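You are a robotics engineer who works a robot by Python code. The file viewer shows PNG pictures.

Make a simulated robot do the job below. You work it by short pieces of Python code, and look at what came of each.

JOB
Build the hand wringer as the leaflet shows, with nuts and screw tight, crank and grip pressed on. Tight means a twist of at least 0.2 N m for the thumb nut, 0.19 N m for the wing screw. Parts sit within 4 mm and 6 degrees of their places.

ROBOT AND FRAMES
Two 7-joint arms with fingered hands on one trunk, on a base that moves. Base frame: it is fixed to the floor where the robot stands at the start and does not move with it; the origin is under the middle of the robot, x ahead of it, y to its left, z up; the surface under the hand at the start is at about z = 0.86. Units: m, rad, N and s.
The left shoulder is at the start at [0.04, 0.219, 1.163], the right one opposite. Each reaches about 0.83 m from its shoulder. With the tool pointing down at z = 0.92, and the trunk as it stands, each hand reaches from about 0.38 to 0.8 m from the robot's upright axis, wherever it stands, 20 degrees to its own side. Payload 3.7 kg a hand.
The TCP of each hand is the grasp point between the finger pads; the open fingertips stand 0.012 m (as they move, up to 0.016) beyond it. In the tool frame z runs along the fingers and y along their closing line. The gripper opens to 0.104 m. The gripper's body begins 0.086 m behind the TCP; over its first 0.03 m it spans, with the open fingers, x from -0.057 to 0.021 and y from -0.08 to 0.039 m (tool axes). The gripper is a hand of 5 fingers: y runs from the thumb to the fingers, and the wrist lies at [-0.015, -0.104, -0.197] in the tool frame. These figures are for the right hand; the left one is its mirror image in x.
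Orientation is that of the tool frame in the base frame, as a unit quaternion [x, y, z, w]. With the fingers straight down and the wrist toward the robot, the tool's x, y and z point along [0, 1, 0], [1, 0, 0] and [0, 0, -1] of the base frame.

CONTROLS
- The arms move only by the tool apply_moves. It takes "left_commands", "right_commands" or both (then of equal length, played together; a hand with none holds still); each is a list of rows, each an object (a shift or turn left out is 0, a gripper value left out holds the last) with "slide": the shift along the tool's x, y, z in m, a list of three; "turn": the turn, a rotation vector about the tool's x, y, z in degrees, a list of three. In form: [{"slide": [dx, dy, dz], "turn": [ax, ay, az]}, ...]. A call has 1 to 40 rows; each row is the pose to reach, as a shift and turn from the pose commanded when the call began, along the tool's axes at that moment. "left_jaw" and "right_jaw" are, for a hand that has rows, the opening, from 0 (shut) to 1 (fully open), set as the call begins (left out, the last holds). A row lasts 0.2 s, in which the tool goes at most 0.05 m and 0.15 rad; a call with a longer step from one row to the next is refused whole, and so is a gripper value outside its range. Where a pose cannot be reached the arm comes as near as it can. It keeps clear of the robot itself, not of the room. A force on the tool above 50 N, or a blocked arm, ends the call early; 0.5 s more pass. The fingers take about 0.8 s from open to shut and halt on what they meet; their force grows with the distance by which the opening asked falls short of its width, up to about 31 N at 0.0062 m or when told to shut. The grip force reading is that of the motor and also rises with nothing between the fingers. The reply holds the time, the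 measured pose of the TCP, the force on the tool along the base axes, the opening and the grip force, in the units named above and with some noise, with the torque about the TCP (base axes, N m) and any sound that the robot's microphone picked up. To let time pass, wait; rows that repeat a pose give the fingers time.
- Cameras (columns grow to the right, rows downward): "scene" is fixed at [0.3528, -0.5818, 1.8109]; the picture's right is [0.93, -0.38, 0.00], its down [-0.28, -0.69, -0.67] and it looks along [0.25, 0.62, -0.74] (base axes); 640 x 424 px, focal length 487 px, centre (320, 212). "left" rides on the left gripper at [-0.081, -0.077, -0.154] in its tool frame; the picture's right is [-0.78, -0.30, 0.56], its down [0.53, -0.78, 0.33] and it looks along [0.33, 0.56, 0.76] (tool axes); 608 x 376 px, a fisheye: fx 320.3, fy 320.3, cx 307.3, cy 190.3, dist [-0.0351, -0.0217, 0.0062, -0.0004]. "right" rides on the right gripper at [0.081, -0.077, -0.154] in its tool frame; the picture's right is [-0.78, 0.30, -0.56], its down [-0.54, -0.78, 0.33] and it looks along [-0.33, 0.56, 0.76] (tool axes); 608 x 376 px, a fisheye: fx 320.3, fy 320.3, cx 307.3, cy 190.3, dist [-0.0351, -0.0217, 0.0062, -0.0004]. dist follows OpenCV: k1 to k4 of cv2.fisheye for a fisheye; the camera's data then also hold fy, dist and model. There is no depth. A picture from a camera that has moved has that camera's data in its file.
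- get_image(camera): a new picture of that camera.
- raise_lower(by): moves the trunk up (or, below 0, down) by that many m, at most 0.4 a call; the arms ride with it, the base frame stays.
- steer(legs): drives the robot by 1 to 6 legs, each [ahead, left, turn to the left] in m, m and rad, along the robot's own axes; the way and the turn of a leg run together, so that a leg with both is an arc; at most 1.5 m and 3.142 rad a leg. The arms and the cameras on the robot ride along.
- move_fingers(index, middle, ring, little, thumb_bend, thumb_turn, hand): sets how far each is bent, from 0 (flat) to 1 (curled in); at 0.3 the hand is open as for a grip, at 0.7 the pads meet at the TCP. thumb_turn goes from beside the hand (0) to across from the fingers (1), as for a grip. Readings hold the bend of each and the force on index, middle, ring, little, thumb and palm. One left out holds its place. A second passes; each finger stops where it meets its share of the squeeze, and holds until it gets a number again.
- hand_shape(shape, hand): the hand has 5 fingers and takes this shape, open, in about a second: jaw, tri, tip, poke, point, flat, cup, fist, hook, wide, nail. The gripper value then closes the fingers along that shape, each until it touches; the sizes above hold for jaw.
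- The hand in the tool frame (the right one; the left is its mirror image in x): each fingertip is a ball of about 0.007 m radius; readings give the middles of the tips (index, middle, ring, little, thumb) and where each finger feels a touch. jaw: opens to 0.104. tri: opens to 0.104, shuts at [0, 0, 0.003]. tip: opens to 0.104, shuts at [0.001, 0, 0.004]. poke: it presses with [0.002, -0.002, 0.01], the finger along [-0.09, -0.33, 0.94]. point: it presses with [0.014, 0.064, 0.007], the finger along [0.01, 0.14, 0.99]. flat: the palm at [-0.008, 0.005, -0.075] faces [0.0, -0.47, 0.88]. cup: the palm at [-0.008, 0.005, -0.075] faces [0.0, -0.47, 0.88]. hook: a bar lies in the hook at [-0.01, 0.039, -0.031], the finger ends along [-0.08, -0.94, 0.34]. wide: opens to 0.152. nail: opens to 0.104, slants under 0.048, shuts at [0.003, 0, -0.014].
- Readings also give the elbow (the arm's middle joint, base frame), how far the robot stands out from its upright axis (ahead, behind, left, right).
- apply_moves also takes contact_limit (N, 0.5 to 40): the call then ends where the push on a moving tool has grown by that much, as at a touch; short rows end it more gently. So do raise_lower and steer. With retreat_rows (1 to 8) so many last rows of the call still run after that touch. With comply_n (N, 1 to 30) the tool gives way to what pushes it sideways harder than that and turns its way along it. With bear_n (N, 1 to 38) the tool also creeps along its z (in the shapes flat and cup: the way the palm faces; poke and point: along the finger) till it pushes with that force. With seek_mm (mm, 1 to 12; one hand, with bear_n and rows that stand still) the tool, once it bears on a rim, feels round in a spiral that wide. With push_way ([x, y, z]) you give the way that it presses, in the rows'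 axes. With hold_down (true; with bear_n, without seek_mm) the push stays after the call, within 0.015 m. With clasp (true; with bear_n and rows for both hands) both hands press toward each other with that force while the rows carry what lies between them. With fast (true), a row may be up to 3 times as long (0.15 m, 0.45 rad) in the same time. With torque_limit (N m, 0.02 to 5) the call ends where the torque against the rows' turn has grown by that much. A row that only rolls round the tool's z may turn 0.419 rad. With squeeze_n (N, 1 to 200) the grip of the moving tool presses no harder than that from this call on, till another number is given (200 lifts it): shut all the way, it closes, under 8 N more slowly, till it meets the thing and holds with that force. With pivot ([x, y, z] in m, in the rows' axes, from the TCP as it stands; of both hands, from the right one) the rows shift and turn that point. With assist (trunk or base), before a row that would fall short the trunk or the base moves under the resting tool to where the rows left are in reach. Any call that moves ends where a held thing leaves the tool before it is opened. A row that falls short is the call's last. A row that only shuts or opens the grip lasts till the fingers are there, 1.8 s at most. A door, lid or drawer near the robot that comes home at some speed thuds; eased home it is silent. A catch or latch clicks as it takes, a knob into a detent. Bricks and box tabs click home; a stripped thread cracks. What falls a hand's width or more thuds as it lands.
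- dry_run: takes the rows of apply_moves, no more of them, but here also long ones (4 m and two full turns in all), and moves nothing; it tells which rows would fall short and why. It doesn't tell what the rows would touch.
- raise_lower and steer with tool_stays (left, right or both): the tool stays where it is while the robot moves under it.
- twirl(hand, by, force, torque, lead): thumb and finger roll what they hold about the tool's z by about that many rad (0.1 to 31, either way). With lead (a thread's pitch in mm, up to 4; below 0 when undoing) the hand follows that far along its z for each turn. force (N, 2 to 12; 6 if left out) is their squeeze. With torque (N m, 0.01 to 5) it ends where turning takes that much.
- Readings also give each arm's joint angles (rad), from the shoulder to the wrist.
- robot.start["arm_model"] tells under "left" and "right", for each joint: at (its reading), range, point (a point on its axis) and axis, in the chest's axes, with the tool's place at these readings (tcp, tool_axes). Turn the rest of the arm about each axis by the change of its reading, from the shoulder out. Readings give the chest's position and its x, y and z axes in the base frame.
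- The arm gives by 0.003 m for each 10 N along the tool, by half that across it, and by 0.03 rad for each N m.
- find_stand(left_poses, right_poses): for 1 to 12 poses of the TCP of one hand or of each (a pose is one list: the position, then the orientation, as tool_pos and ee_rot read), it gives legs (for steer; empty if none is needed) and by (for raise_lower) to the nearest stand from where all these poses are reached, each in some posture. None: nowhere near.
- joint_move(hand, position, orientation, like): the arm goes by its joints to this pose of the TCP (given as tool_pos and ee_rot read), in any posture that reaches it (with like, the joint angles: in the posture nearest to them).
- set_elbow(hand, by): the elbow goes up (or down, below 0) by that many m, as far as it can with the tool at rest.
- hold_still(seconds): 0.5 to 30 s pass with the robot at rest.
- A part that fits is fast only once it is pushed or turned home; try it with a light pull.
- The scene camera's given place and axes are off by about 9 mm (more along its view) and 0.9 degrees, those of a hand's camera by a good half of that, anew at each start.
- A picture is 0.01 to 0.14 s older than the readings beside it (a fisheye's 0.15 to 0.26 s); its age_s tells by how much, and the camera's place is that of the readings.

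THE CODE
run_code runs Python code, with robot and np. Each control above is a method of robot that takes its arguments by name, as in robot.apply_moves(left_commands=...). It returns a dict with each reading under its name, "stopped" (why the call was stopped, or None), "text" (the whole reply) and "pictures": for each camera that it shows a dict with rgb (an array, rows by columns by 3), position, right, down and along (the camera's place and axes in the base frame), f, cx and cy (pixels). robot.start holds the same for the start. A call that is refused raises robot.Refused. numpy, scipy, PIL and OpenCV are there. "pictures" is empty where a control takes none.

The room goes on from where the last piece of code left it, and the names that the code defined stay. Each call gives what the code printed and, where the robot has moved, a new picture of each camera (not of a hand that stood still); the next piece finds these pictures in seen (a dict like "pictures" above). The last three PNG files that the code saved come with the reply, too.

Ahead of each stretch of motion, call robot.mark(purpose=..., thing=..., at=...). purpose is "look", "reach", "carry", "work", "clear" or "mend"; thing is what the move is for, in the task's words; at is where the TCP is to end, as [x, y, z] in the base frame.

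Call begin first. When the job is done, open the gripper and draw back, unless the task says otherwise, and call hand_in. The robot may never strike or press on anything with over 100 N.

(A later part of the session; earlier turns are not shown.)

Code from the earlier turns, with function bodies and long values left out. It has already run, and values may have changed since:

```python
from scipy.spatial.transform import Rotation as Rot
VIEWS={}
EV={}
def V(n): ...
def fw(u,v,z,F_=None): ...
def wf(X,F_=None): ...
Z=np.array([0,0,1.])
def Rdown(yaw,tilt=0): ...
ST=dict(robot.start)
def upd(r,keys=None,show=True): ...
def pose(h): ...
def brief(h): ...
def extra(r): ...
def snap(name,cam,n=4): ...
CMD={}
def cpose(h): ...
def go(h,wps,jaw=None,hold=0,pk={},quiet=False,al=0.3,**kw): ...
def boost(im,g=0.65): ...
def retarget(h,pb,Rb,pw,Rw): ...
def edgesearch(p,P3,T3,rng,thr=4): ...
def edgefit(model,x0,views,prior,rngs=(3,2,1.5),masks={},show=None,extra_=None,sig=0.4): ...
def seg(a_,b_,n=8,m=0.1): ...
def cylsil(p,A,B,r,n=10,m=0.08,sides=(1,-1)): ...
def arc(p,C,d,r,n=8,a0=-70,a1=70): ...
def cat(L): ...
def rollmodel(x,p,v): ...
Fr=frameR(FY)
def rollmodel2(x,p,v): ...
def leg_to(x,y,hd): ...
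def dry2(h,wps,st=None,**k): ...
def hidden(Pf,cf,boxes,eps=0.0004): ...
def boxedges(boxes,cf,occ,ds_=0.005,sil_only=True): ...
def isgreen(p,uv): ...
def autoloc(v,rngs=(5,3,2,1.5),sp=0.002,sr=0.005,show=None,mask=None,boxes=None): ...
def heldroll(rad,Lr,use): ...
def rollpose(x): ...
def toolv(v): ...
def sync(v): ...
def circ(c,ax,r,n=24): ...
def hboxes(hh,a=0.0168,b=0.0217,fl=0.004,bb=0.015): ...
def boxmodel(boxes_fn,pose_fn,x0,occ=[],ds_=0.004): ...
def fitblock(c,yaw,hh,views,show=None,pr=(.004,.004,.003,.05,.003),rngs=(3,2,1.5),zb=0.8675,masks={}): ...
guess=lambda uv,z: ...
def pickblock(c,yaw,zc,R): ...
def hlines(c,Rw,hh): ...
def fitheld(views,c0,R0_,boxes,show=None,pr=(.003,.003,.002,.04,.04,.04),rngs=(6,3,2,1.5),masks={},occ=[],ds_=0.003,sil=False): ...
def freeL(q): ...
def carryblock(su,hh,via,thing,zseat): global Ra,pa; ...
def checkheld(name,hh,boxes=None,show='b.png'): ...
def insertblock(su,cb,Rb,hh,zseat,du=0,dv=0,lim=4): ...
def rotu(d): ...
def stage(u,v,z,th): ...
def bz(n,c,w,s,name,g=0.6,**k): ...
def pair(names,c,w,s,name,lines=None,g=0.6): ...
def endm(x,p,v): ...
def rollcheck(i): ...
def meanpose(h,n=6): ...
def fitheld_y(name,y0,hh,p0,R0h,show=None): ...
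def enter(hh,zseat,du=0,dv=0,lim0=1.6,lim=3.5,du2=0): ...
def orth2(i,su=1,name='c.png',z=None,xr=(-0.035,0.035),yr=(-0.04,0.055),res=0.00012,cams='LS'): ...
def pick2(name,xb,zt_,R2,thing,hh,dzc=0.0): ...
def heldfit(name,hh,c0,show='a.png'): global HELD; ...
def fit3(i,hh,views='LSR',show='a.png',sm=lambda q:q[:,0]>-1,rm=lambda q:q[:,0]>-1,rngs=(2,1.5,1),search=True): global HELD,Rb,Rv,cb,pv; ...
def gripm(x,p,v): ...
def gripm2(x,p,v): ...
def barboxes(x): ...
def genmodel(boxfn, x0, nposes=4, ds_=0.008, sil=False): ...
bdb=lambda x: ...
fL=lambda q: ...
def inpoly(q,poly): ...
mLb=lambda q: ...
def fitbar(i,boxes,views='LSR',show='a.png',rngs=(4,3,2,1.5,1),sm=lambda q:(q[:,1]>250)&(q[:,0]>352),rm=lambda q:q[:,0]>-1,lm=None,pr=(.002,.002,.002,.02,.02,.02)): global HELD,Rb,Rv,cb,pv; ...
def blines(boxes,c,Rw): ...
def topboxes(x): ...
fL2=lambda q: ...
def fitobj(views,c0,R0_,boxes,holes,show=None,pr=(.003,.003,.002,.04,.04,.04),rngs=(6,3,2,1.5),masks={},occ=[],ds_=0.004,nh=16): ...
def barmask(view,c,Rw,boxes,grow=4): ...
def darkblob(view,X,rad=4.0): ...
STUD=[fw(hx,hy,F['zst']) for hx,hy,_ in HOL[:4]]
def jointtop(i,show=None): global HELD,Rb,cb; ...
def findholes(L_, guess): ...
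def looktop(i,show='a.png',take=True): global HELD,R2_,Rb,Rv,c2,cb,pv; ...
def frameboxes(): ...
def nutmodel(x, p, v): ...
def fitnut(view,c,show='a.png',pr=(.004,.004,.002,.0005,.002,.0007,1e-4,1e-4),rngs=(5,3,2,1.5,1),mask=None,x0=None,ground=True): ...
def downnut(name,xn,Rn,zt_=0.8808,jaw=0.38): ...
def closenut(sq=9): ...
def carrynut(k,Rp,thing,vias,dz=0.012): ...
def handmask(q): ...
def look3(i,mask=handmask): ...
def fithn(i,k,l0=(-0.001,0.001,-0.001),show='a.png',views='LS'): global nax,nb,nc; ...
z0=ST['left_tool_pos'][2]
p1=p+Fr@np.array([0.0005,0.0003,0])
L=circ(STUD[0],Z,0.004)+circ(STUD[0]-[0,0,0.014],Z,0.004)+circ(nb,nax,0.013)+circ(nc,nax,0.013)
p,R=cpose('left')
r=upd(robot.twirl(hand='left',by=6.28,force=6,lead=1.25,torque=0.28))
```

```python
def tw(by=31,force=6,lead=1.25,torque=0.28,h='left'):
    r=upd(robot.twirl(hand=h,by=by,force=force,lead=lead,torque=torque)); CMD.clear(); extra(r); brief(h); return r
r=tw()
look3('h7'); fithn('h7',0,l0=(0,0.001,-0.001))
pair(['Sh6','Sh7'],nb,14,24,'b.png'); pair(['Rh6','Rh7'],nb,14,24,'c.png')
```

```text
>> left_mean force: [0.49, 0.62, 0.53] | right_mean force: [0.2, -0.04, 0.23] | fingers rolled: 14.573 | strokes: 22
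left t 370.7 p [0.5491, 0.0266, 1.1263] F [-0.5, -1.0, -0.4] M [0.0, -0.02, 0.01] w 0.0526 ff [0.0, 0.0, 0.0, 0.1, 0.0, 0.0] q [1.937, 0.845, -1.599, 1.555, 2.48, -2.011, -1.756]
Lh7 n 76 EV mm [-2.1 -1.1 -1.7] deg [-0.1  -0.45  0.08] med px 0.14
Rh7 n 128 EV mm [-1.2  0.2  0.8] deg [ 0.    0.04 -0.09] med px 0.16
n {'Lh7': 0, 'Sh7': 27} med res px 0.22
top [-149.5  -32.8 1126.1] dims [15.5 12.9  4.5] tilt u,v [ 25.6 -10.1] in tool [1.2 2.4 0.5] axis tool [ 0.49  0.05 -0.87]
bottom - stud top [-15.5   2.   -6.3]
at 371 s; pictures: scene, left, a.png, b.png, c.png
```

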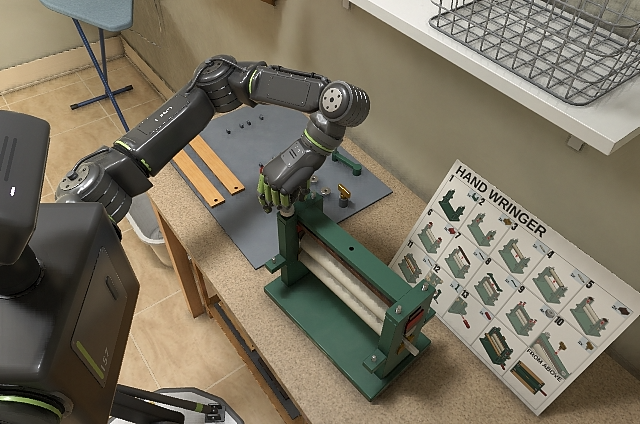

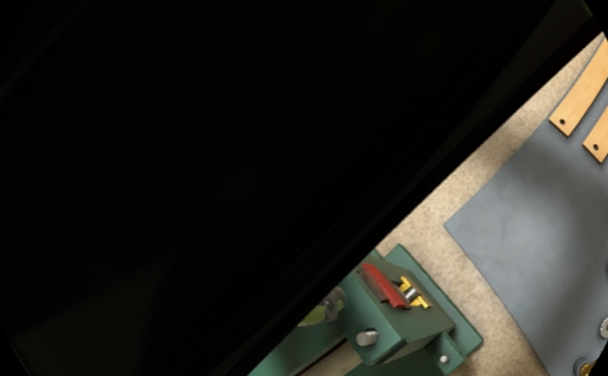

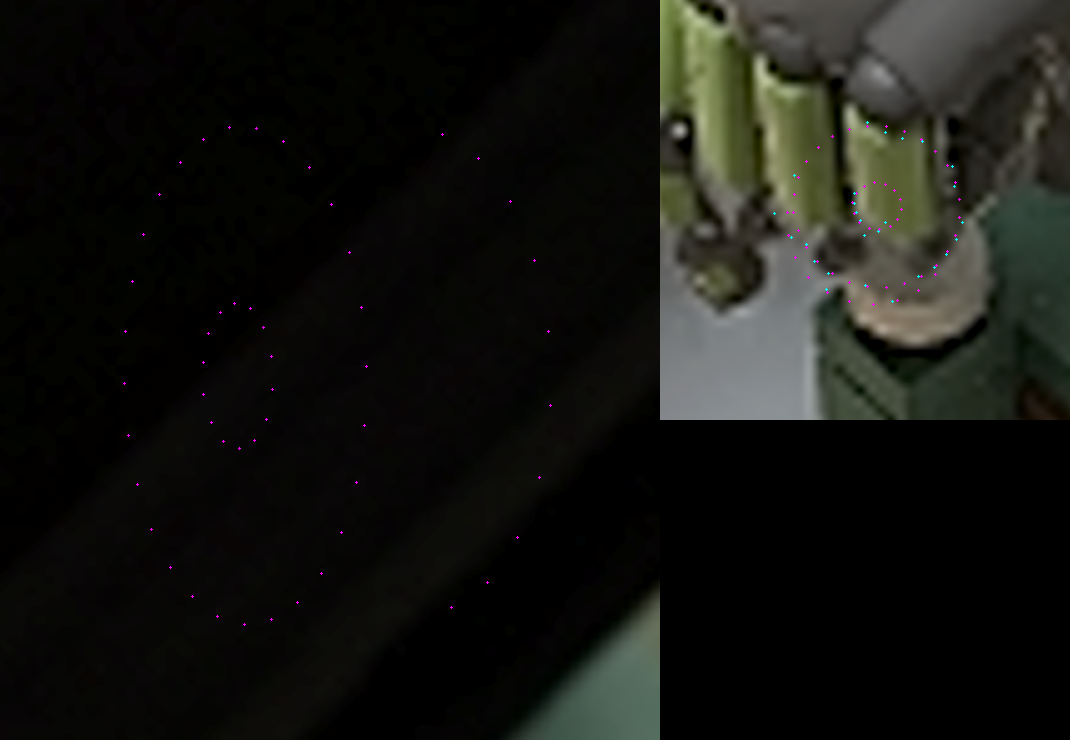

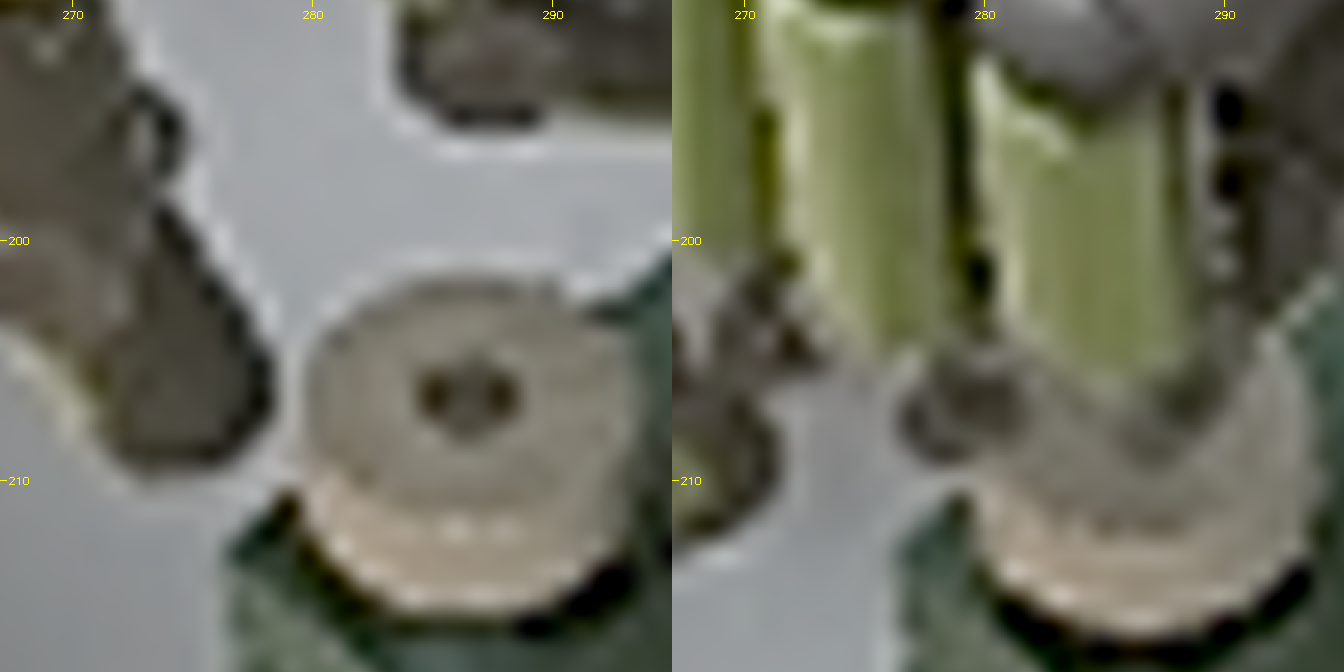

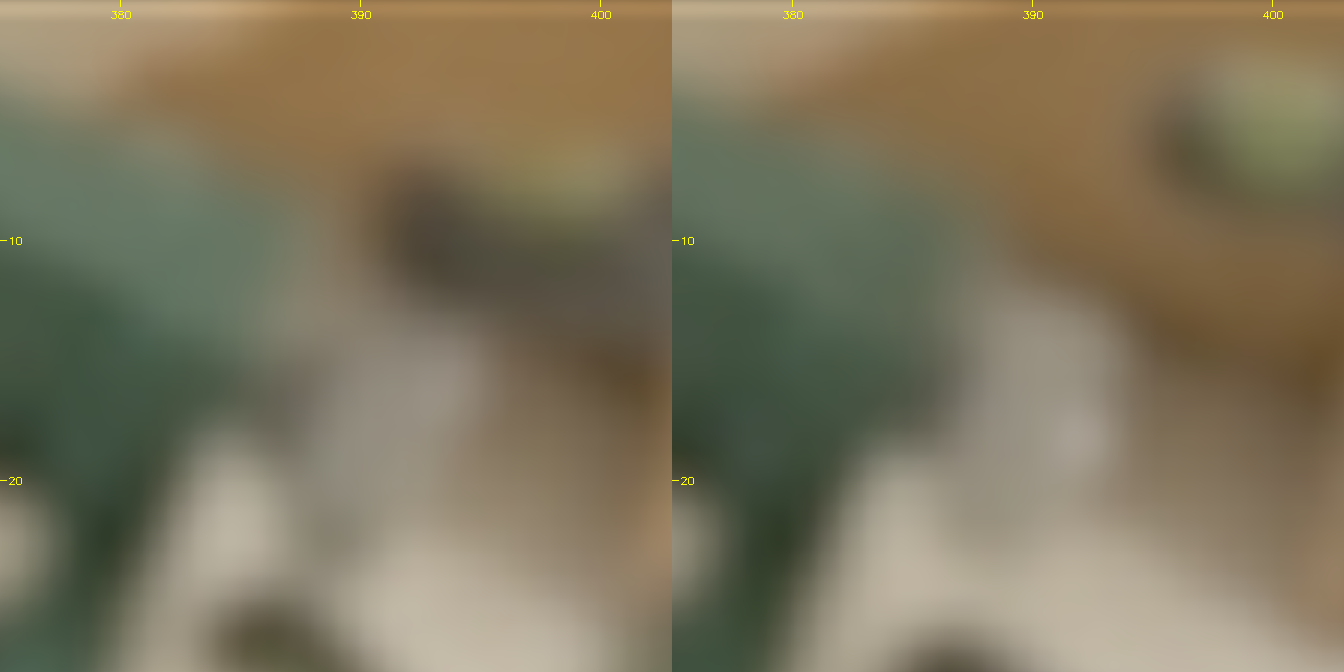

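```python
print(r['text']); print(r['stopped'])
pL,RL=pose('left'); print(np.round(wf(pL)*1000,1),'y azimuth',np.degrees(np.arctan2(RL[1,1],RL[0,1])),RL[:,2])
print([(j['range']) for j in robot.start['arm_model']['left']['joints']] if 'joints' in robot.start['arm_model']['left'] else robot.start['arm_model']['left'])
```

```text
clock: 370.7
left_tool_pos: [0.5491, 0.0266, 1.1263]
left_ee_rot: [0.729, -0.685, 0.0, 0.006]
left_contact_force: [-0.5, -1.0, -0.4]
left_mean force: [0.49, 0.62, 0.53]
left_moment: [0.0, -0.02, 0.01]
left_width: 0.0526
left_gripper_force: 0.0
left_shape: tip
left_bend: [0.49, 0.93, 0.95, 0.96, 0.5, 1.0]
left_finger forces: [0.0, 0.0, 0.0, 0.1, 0.0, 0.0]
left_fingertips: [[0.0004, 0.0332, 0.0043], [0.0076, -0.0038, -0.0478], [0.0252, -0.0069, -0.0551], [0.0369, -0.008, -0.0619], [0.0004, -0.0336, 0.0033]]
left_joint angles: [1.937, 0.845, -1.599, 1.555, 2.48, -2.011, -1.756]
left_elbow: [0.5076, 0.2653, 1.2481]
right_tool_pos: [0.469, -0.5848, 1.0911]
right_ee_rot: [-0.01, 0.83, 0.006, 0.558]
right_contact_force: [0.3, 0.0, -0.8]
right_mean force: [0.2, -0.04, 0.23]
right_moment: [0.02, -0.03, -0.02]
right_width: 0.0569
right_gripper_force: 0.1
right_shape: fingers
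right_bend: [0.48, 0.42, 0.42, 0.42, 0.46, 0.97]
right_finger forces: [0.0, 0.0, 0.1, 0.0, 0.0, 0.0]
right_fingertips: [[0.0063, 0.0361, 0.004], [-0.0107, 0.0437, 0.0044], [-0.0263, 0.0437, 0.0], [-0.0417, 0.046, -0.0135], [0.0049, -0.0363, 0.0037]]
right_joint angles: [2.122, 1.461, -2.143, 1.564, -0.29, 1.002, 0.41]
right_elbow: [0.0138, -0.5907, 1.1846]
trunk travel left (down, up): [-0.405, 0.067]
robot x, y, heading: [0.1156, -0.0619, -0.355]
stands out: [0.538, 0.341, 0.509, 0.594]
chest position: [0.1184, -0.0651, 1.1672]
chest axes: [[0.9371, -0.3491, -0.0016], [0.3491, 0.9371, 0.0008], [0.0012, -0.0014, 1.0]]
fingers rolled: 14.573
strokes: 22
None
[-148.9  -29.3 1126.3] y azimuth -176.43741644609761 [-0.0082 -0.0087 -0.9999]
{'at': [1.11736, 1.25262, -0.29793, 2.0649, 1.40429, -1.87099, 0.5887], 'range': [[-1.15192, 2.96706], [-0.40143, 2.56563], [-2.56563, 2.56563], [0.03491, 2.51327], [-2.86234, 2.86234], [-2.00713, 2.00713], [-3.00197, 3.00197]], 'point': [[0.0381, 0.1485, 0.0009], [0.0381, 0.217, 0.0011], [0.0649, 0.3074, -0.0118], [0.1407, 0.5165, -0.027], [0.1946, 0.4824, 0.0446], [0.2852, 0.3764, 0.1867], [0.3184, 0.3765, 0.1428]], 'axis': [[0.0, -1.0, -0.0018], [0.4366, -0.0017, 0.8996], [-0.2815, -0.95, 0.1349], [0.6887, -0.2979, -0.661], [-0.4548, 0.5326, -0.7138], [-0.4427, -0.8306, -0.3377], [-0.6037, -0.0023, 0.7972]], 'slides': [False, False, False, False, False, False, False], 'tcp': [0.3901, 0.362, -0.0104], 'tool_axes': [[0.0001, 1.0, 0.003], [1.0, -0.0001, 0.0024], [0.0024, 0.003, -1.0]]}
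at 371 s; pictures: none, as the robot has not moved
```

```python
pL,RL=pose('left'); nutA=fw(-0.1398,-0.0326,1.1205)
wps=[(nutA+[0,0,0.005],Rdown(-150,0)),(nutA+[0,0,0.004],Rdown(-90,0)),(nutA+[0,0,0.001],Rdown(-20,0))]
print(dry2('left',wps,wmax=0.145,blend=0))
robot.mark(purpose='mend',thing='first thumb nut',at=[float(t) for t in nutA])
r=go('left',wps,pk=dict(wmax=0.145,blend=0),hold=2,jaw=0.45)
look3('h8'); fithn('h8',0,l0=(0,0.001,-0.001))
L=circ(nb,nax,0.013)+circ(nc,nax,0.013)
pair(['Sh6','Sh8'],nb,14,24,'b.png'); pair(['Rh6','Rh8'],nb,14,24,'c.png')
```

```text
every row is in reach
  >> left_mean force: [-0.25, 0.08, 0.18] | right_mean force: [0.29, 0.17, -0.07] | left joints allow a turn about the tool's z of: [3.84, -2.269]
left t 375.4 p [0.5483, 0.018, 1.1223] F [0.9, -0.1, 0.2] M [0.04, 0.03, 0.0] w 0.0472 ff [0.0, 0.0, 0.1, 0.0, 0.1, 0.1] q [2.363, 1.161, -1.805, 2.335, 1.543, -1.463, 1.178]
  err mm [-0.7  1.   0.8] deg [-0.09 -0.07  0.05]
Lh8 n 106 EV mm [-0.   1.7 -0.7] deg [-0.24  0.32 -0.01] med px 0.24
Rh8 n 130 EV mm [-1.6  0.3  1.2] deg [-0.04  0.04 -0.14] med px 0.2
n {'Lh8': 46, 'Sh8': 46} med res px 0.22
top [-139.4  -31.7 1121.4] dims [13.1 10.4  4.5] tilt u,v [-1.1  0.2] in tool [-0.1  2.  -0.2] axis tool [ 0.01 -0.02 -1.  ]
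bottom - stud top [  0.6   0.8 -10.1]
at 375 s; pictures: scene, left, a.png, b.png, c.png
```

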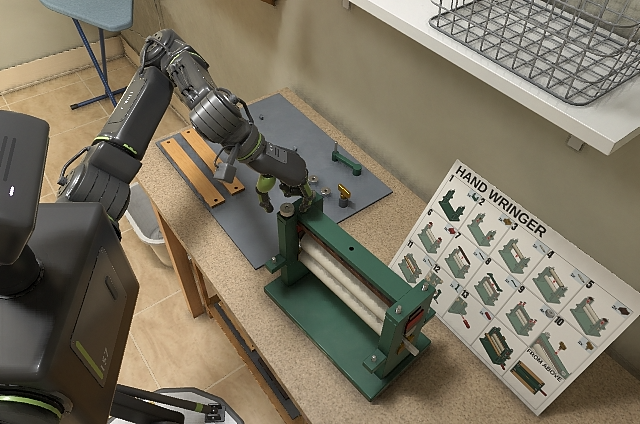

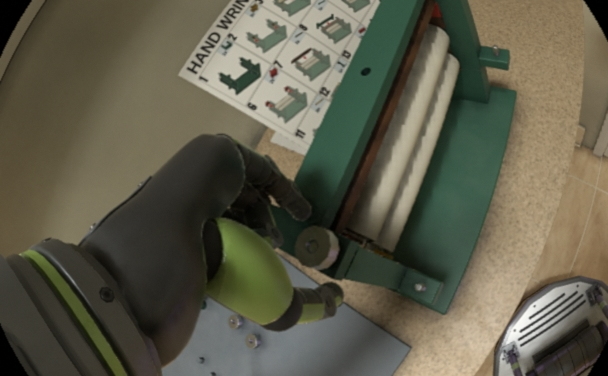

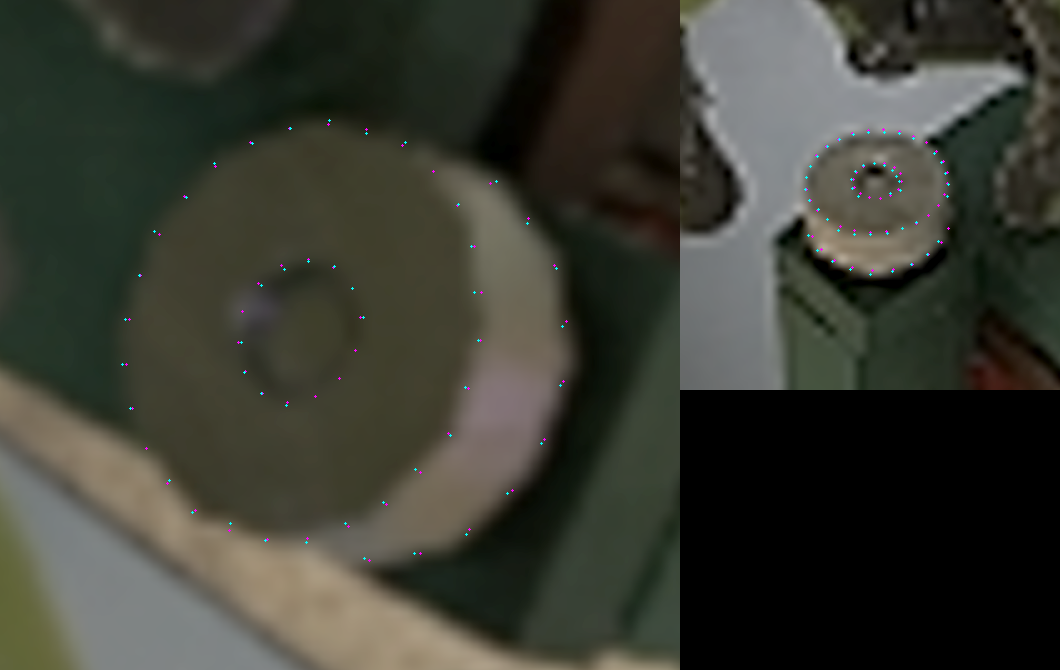

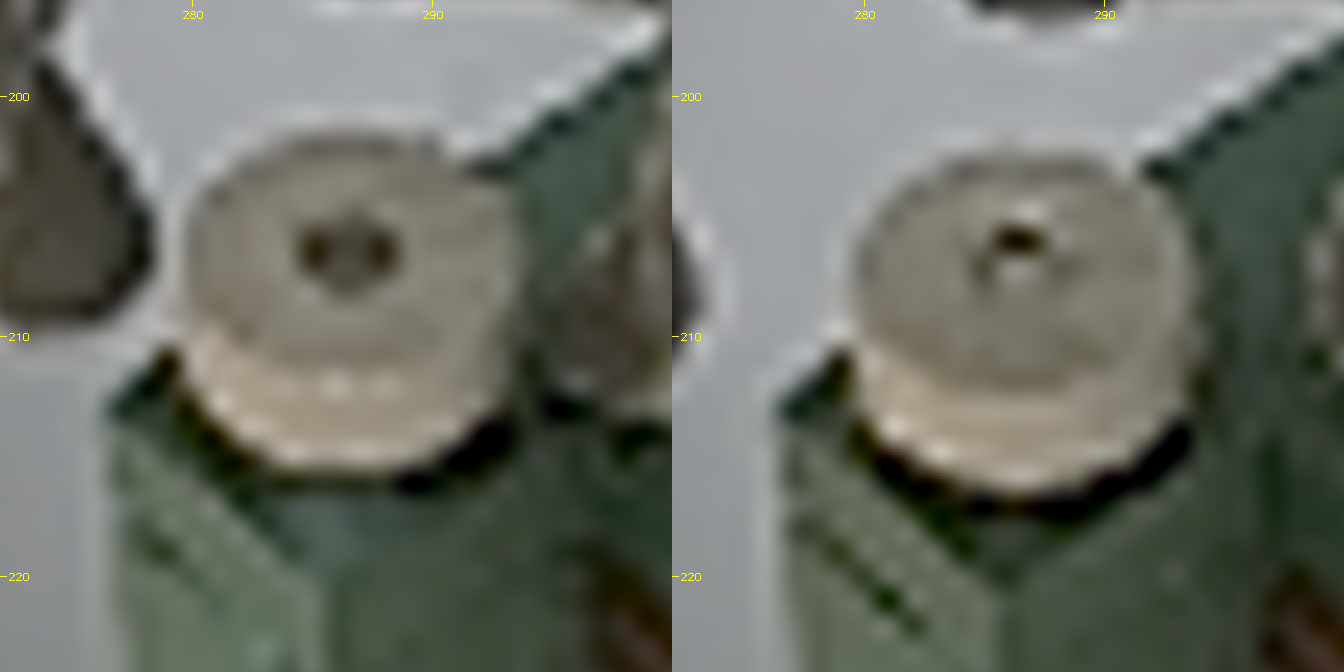

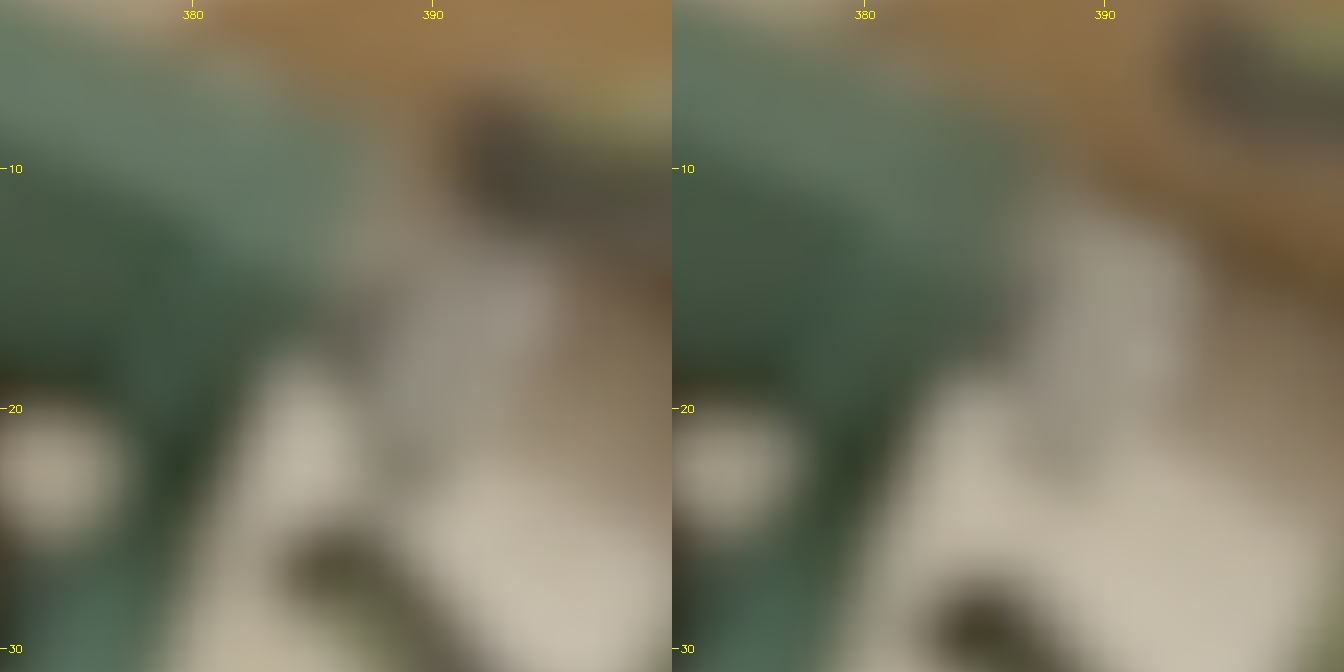

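```python
def wturn(ang,step=0.05,lim=0.25,lead=0.00125,piv=(0,0,0),h='left',**kw):
    n=int(np.ceil(abs(ang)/step)); rows=[dict(slide=[0,0,float(lead*a_/(2*np.pi))],turn=[0,0,float(np.degrees(a_))]) for a_ in np.linspace(ang/n,ang,n)]
    R0_=pose(h)[1]
    if lim: kw['torque_limit']=lim
    if any(piv): kw['pivot']=list(piv)
    r=upd(robot.apply_moves(**{h+'_commands':rows},**kw)); CMD.clear(); extra(r); brief(h)
    R1_=pose(h)[1]; print('turned',round(Rot.from_matrix(R0_.T@R1_).as_rotvec()[2],3),'Mz tool',round(float(R1_[:,2]@np.array(ST[h+'_moment'])),3)); return r
p,R=cpose('left')
robot.mark(purpose='work',thing='first thumb nut',at=[float(t) for t in p-[0,0,0.0015]])
r=go('left',[(p+R@np.array([0,0.001,0.0015]),R)],jaw=0.0,squeeze_n=18,hold=3,al=0)
r=wturn(1.0,0.06,0.25)
```

```text
>> left_mean force: [-0.07, -0.38, 0.2] | left_touch: [[0.0, 0.0124, 0.0043], -, -, -, [-0.0004, -0.0137, 0.0032]] | right_mean force: [-0.13, -0.13, 0.0] | left joints allow a turn about the tool's z of: [3.84, -2.269]
left t 376.7 p [0.5509, 0.0173, 1.1202] F [0.3, -1.2, -0.1] M [-0.04, -0.04, -0.01] w 0.0252 ff [1.2, 0.1, 0.0, 0.0, 1.0, 0.0] q [2.358, 1.157, -1.806, 2.334, 1.538, -1.457, 1.178]
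  err mm [ 1.2  0.4 -0. ] deg [-0.01  0.27 -0.12]
  >> left_touch: [[-0.0009, 0.0108, 0.0032], -, -, -, [-0.0019, -0.0106, 0.0019]] | left joints allow a turn about the tool's z of: [2.793, -3.316]
left t 382.8 p [0.543, 0.0147, 1.1197] F [-10.5, -5.5, 0.8] M [-0.04, 0.01, 0.17] w 0.0208 ff [14.6, 0.1, 0.0, 0.0, 17.5, 0.0] q [2.178, 1.293, -1.724, 2.098, 2.039, -1.21, -0.148]
turned 0.995 Mz tool -0.17
at 383 s; pictures: scene, left
```

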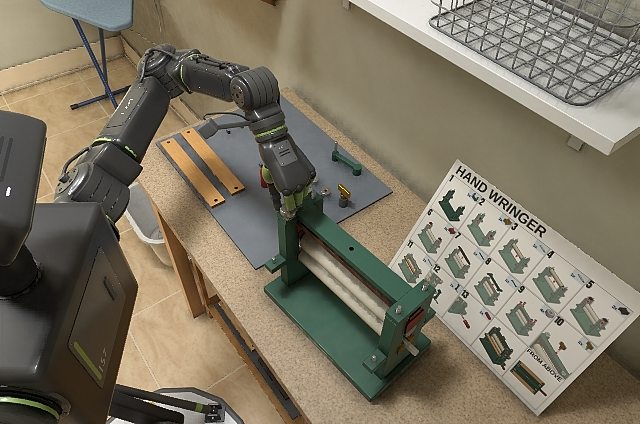

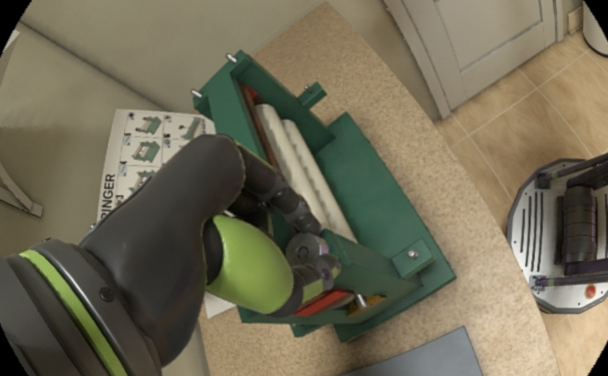

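```python
import inspect
look3('i1')
brief('left'); print(ST['left_fingertips'], ST['left_bend'])
pair(['Li1','Si1','Ri1'],STUD[0],45,6,'a.png')
from PIL import Image
Image.fromarray(boost(V('Li1')['rgb'],0.7)).resize((1216,752),Image.BICUBIC).save('b.png')
Image.fromarray(V('Si1')['rgb']).resize((1280,848),Image.BICUBIC).save('c.png')
print(ST['text'])
```

```text
Li1 n 142 EV mm [-0.6 -3.6 -2.1] deg [0.11 0.28 2.09] med px 0.17
Ri1 n 136 EV mm [-3.9  0.8  0.3] deg [ 0.02  0.06 -0.1 ] med px 0.15
left t 382.8 p [0.543, 0.0147, 1.1197] F [-10.5, -5.5, 0.8] M [-0.04, 0.01, 0.17] w 0.0208 ff [14.6, 0.1, 0.0, 0.0, 17.5, 0.0] q [2.178, 1.293, -1.724, 2.098, 2.039, -1.21, -0.148]
[[-0.0016, 0.0147, 0.0032], [0.0077, -0.0029, -0.0586], [0.0251, -0.0047, -0.0657], [0.0372, -0.0043, -0.0712], [-0.0057, -0.0152, 0.0021]] [0.65, 1.0, 1.0, 1.0, 0.62, 0.99]
clock: 382.8
left_tool_pos: [0.543, 0.0147, 1.1197]
left_ee_rot: [0.994, 0.112, -0.002, 0.003]
left_contact_force: [-10.5, -5.5, 0.8]
left_moment: [-0.04, 0.01, 0.17]
left_width: 0.0208
left_gripper_force: 17.9
left_shape: tip
left_bend: [0.65, 1.0, 1.0, 1.0, 0.62, 0.99]
left_finger forces: [14.6, 0.1, 0.0, 0.0, 17.5, 0.0]
left_fingertips: [[-0.0016, 0.0147, 0.0032], [0.0077, -0.0029, -0.0586], [0.0251, -0.0047, -0.0657], [0.0372, -0.0043, -0.0712], [-0.0057, -0.0152, 0.0021]]
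left_touch: [[-0.0009, 0.0108, 0.0032], -, -, -, [-0.0019, -0.0106, 0.0019]]
left_joint angles: [2.178, 1.293, -1.724, 2.098, 2.039, -1.21, -0.148]
left_elbow: [0.419, 0.3744, 1.2257]
right_tool_pos: [0.4645, -0.5857, 1.09]
right_ee_rot: [-0.01, 0.829, 0.006, 0.559]
right_contact_force: [-0.6, -0.6, -0.1]
right_moment: [-0.01, -0.02, 0.02]
right_width: 0.0569
right_gripper_force: 0.1
right_shape: fingers
right_bend: [0.48, 0.42, 0.42, 0.42, 0.46, 0.97]
right_finger forces: [0.0, 0.0, 0.0, 0.0, 0.1, 0.1]
right_fingertips: [[0.0063, 0.0361, 0.004], [-0.0107, 0.0437, 0.0044], [-0.0263, 0.0437, 0.0], [-0.0417, 0.046, -0.0135], [0.0049, -0.0363, 0.0037]]
right_joint angles: [2.119, 1.459, -2.145, 1.564, -0.288, 0.997, 0.405]
right_elbow: [0.0166, -0.5948, 1.1856]
left joints allow a turn about the tool's z of: [2.793, -3.316]
trunk travel left (down, up): [-0.405, 0.067]
robot x, y, heading: [0.1155, -0.0619, -0.355]
stands out: [0.537, 0.341, 0.584, 0.595]
chest position: [0.1153, -0.0649, 1.1684]
chest axes: [[0.9371, -0.3491, 0.0004], [0.3491, 0.9371, 0.0022], [-0.0012, -0.0019, 1.0]]
at 383 s; pictures: a.png, b.png, c.png
```

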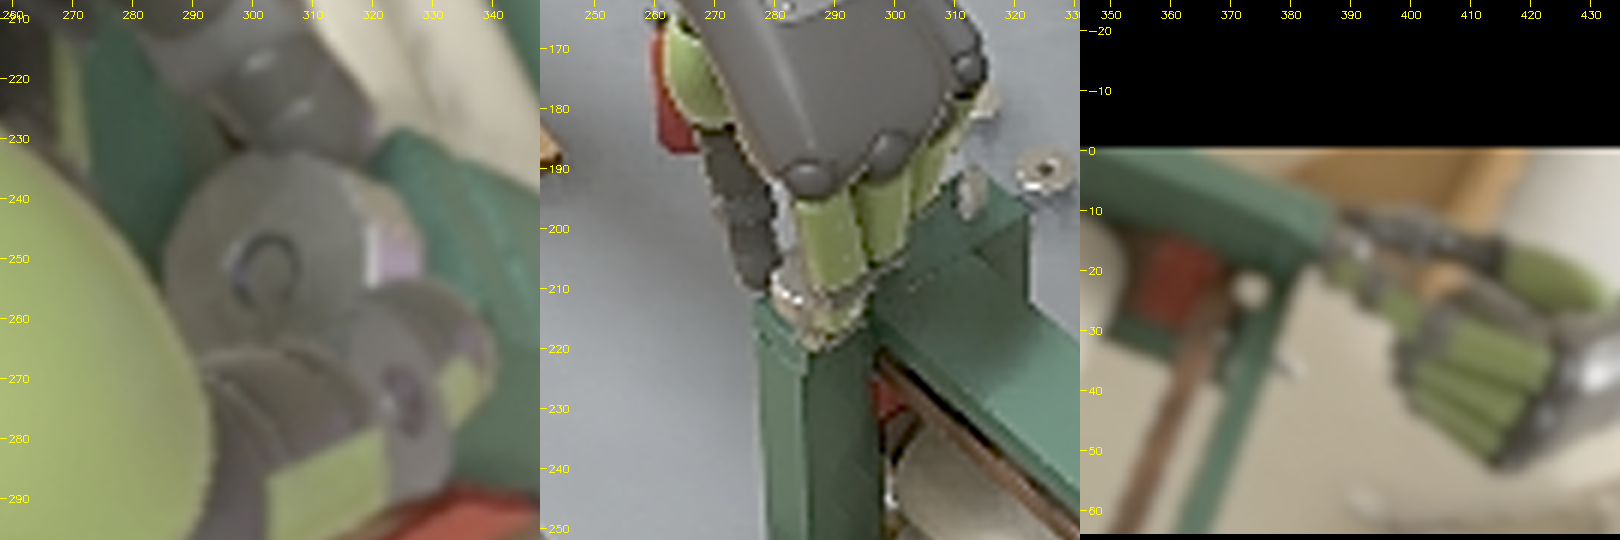

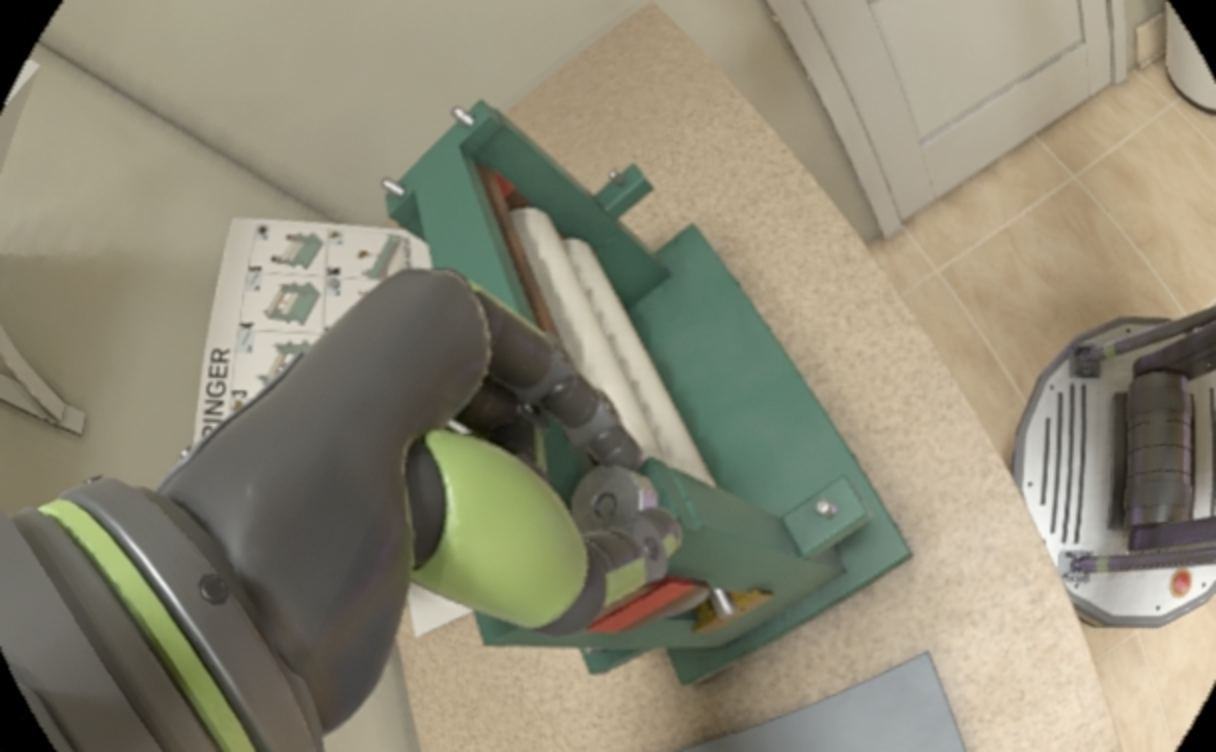

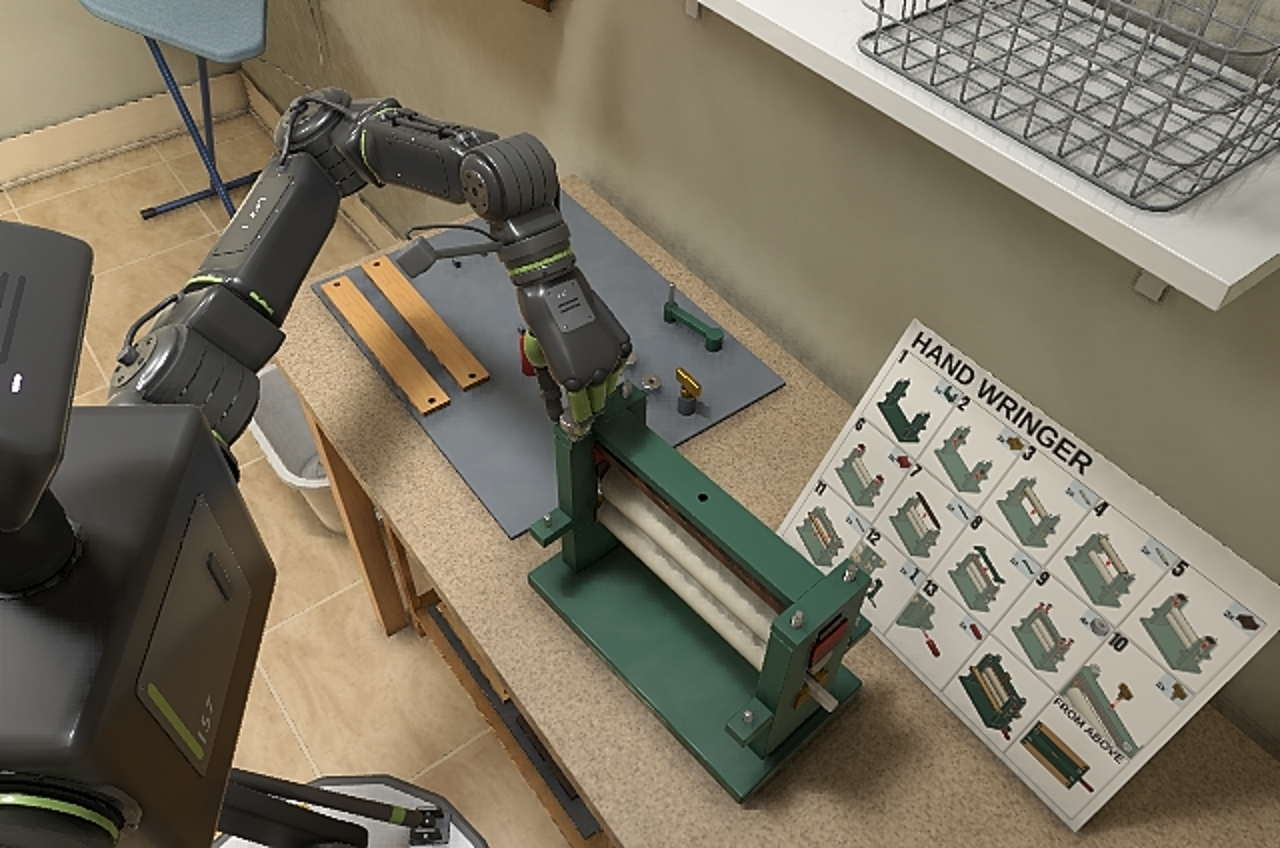

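```python
for k in ['Lh4','Lh5','Lh6','Lh7','Lh8','Li1','Sf1','Rb11','Ri1']:
    if k in EV: print(k,np.round(EV[k][:3]*1000,1),np.round(np.degrees(EV[k][3:]),2))
snap('Si1b','scene',6); EV['Si1b']=EV['Sf1'].copy(); autoloc('Si1b')
EV['Sh8b']=EV['Sf1'].copy(); VIEWS['Sh8b']=VIEWS['Sh8']; autoloc('Sh8b')
a=V('Si1')['rgb'].astype(float); b=V('Sh1')['rgb'].astype(float) if 'Sh1' in VIEWS else V('Sh3')['rgb'].astype(float)
d=np.abs(a-b).mean(2); Image.fromarray(np.clip(d*4,0,255).astype(np.uint8)).resize((1280,848)).save('a.png')
```

```text
Lh4 [ 0.5  1.7 -1.9] [-0.35  0.29 -0.13]
Lh5 [ 1.1  2.5 -1.6] [-0.32  0.34 -0.1 ]
Lh6 [ 0.5  0.6 -1.9] [-0.24  0.31 -0.1 ]
Lh7 [-2.1 -1.1 -1.7] [-0.1  -0.45  0.08]
Lh8 [-0.   1.7 -0.7] [-0.24  0.32 -0.01]
Li1 [-0.6 -3.6 -2.1] [0.11 0.28 2.09]
Sf1 [ 3.3 -1.2 -4.2] [0.14 0.07 0.15]
Rb11 [-1.8  0.6  0.2] [ 0.05 -0.01 -0.14]
Ri1 [-3.9  0.8  0.3] [ 0.02  0.06 -0.1 ]
Si1b n 168 EV mm [ 0.7 -0.6 -1.8] deg [ 0.06 -0.01  0.03] med px 0.19
Sh8b n 167 EV mm [ 0.7 -0.7 -1.7] deg [0.07 0.   0.02] med px 0.19
at 383 s; pictures: a.png
```

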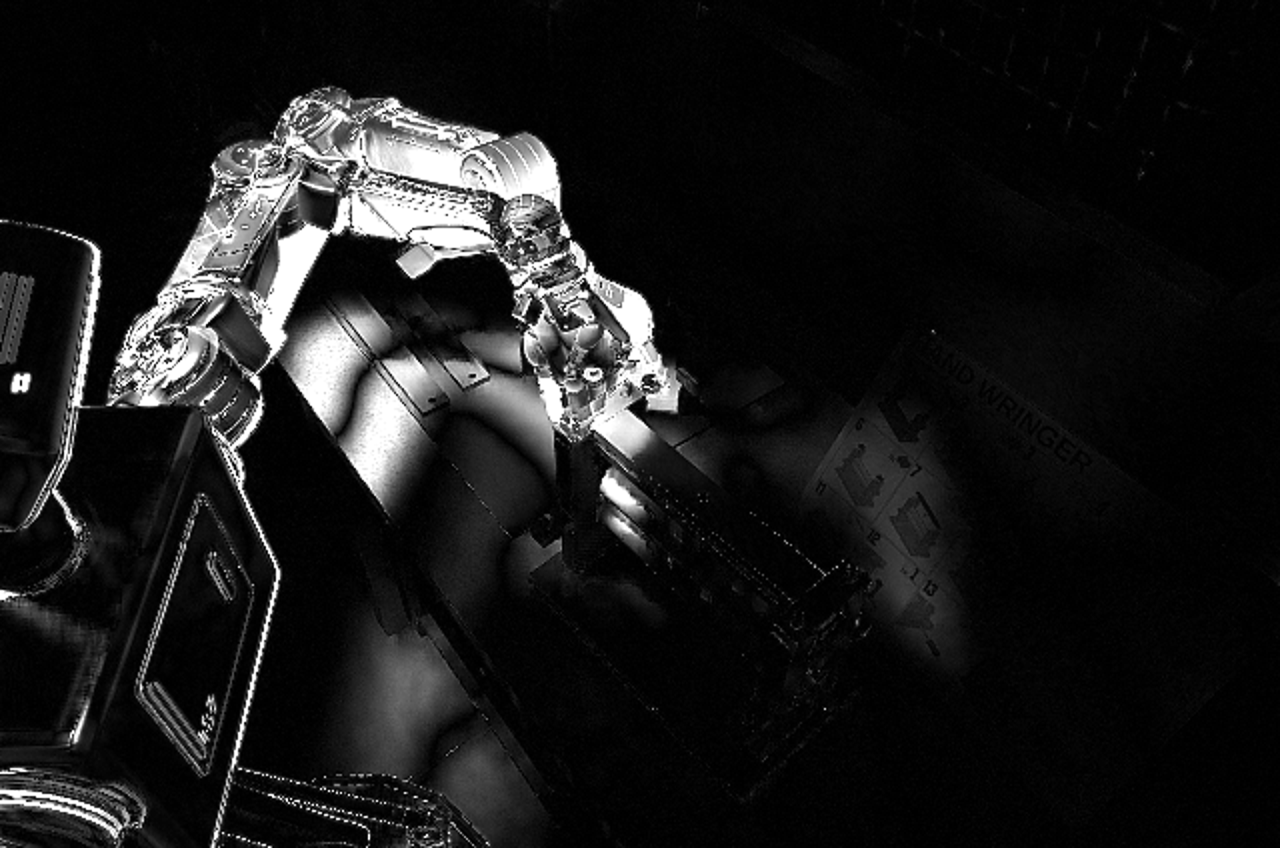

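```python
robot.mark(purpose='mend',thing='thumb nut',at=[0.549,0.016,1.119])
CMD.clear()
p,R=pose('left')
r=go('left',[(p+[0.001,0.0004,0],R)],jaw=0.36,hold=2,al=0)
r=go('left',[(np.array([0.549,0.016,1.1195]),Rdown(-45))],pk=dict(vmax=0.004,wmax=0.12),hold=3,al=0)
print(ST['left_fingertips'])
look3('i2')
pv,Rv=toolv('Li2'); print('true tcp - stud',np.round((pv-STUD[0])*1000,1),'stud in tool',np.round(Rv.T@(STUD[0]-pv)*1000,1))
fithn('i2',0,l0=Rv.T@(STUD[0]-pv))
pair(['Li2','Si2'],STUD[0],40,8,'b.png')
```

```text
>> left_mean force: [-1.94, -1.07, 0.06] | right_mean force: [0.1, 0.0, 0.07] | left joints allow a turn about the tool's z of: [2.793, -3.316]
left t 383.9 p [0.5515, 0.0174, 1.1196] F [-0.4, 0.4, 0.3] M [-0.05, -0.03, -0.01] w 0.0385 ff [0.0, 0.1, 0.0, 0.1, 0.0, 0.0] q [2.175, 1.285, -1.724, 2.08, 2.035, -1.218, -0.159]
  err mm [ 7.5  2.3 -0.1] deg [ 0.47 -0.06 -0.11]
  >> left_mean force: [-0.1, -0.11, 0.0] | right_mean force: [0.01, -0.55, 0.19] | left joints allow a turn about the tool's z of: [3.491, -2.618]
left t 386.0 p [0.548, 0.015, 1.119] F [0.0, 0.7, -1.2] M [-0.01, 0.01, 0.02] w 0.0378 ff [0.0, 0.0, 0.0, 0.0, 0.1, 0.1] q [2.309, 1.272, -1.785, 2.269, 1.689, -1.269, 0.616]
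  err mm [-1.  -1.  -0.5] deg [-0.11 -0.04 -0.08]
[[-0.0005, 0.0254, 0.0038], [0.0079, -0.0049, -0.0485], [0.0259, -0.0074, -0.0549], [0.0375, -0.0083, -0.0616], [-0.0002, -0.0272, 0.003]]
Li2 n 116 EV mm [ 0.2  0.7 -1. ] deg [-0.31  0.06 -0.09] med px 0.28
Ri2 n 137 EV mm [-1.1  0.8  3.3] deg [-0.22  0.03 -0.13] med px 0.17
true tcp - stud [-1.1 -0.  -2.4] stud in tool [ 0.8  0.8 -2.4]
n {'Li2': 37, 'Si2': 42} med res px 0.26
top [-139.7  -31.3 1121.2] dims [13.1 10.5  4.3] tilt u,v [-0.   0.5] in tool [ 1.9  1.4 -2.6] axis tool [ 0.    0.01 -1.  ]
bottom - stud top [  0.1   1.2 -10.3]
at 386 s; pictures: scene, left, a.png, b.png
```

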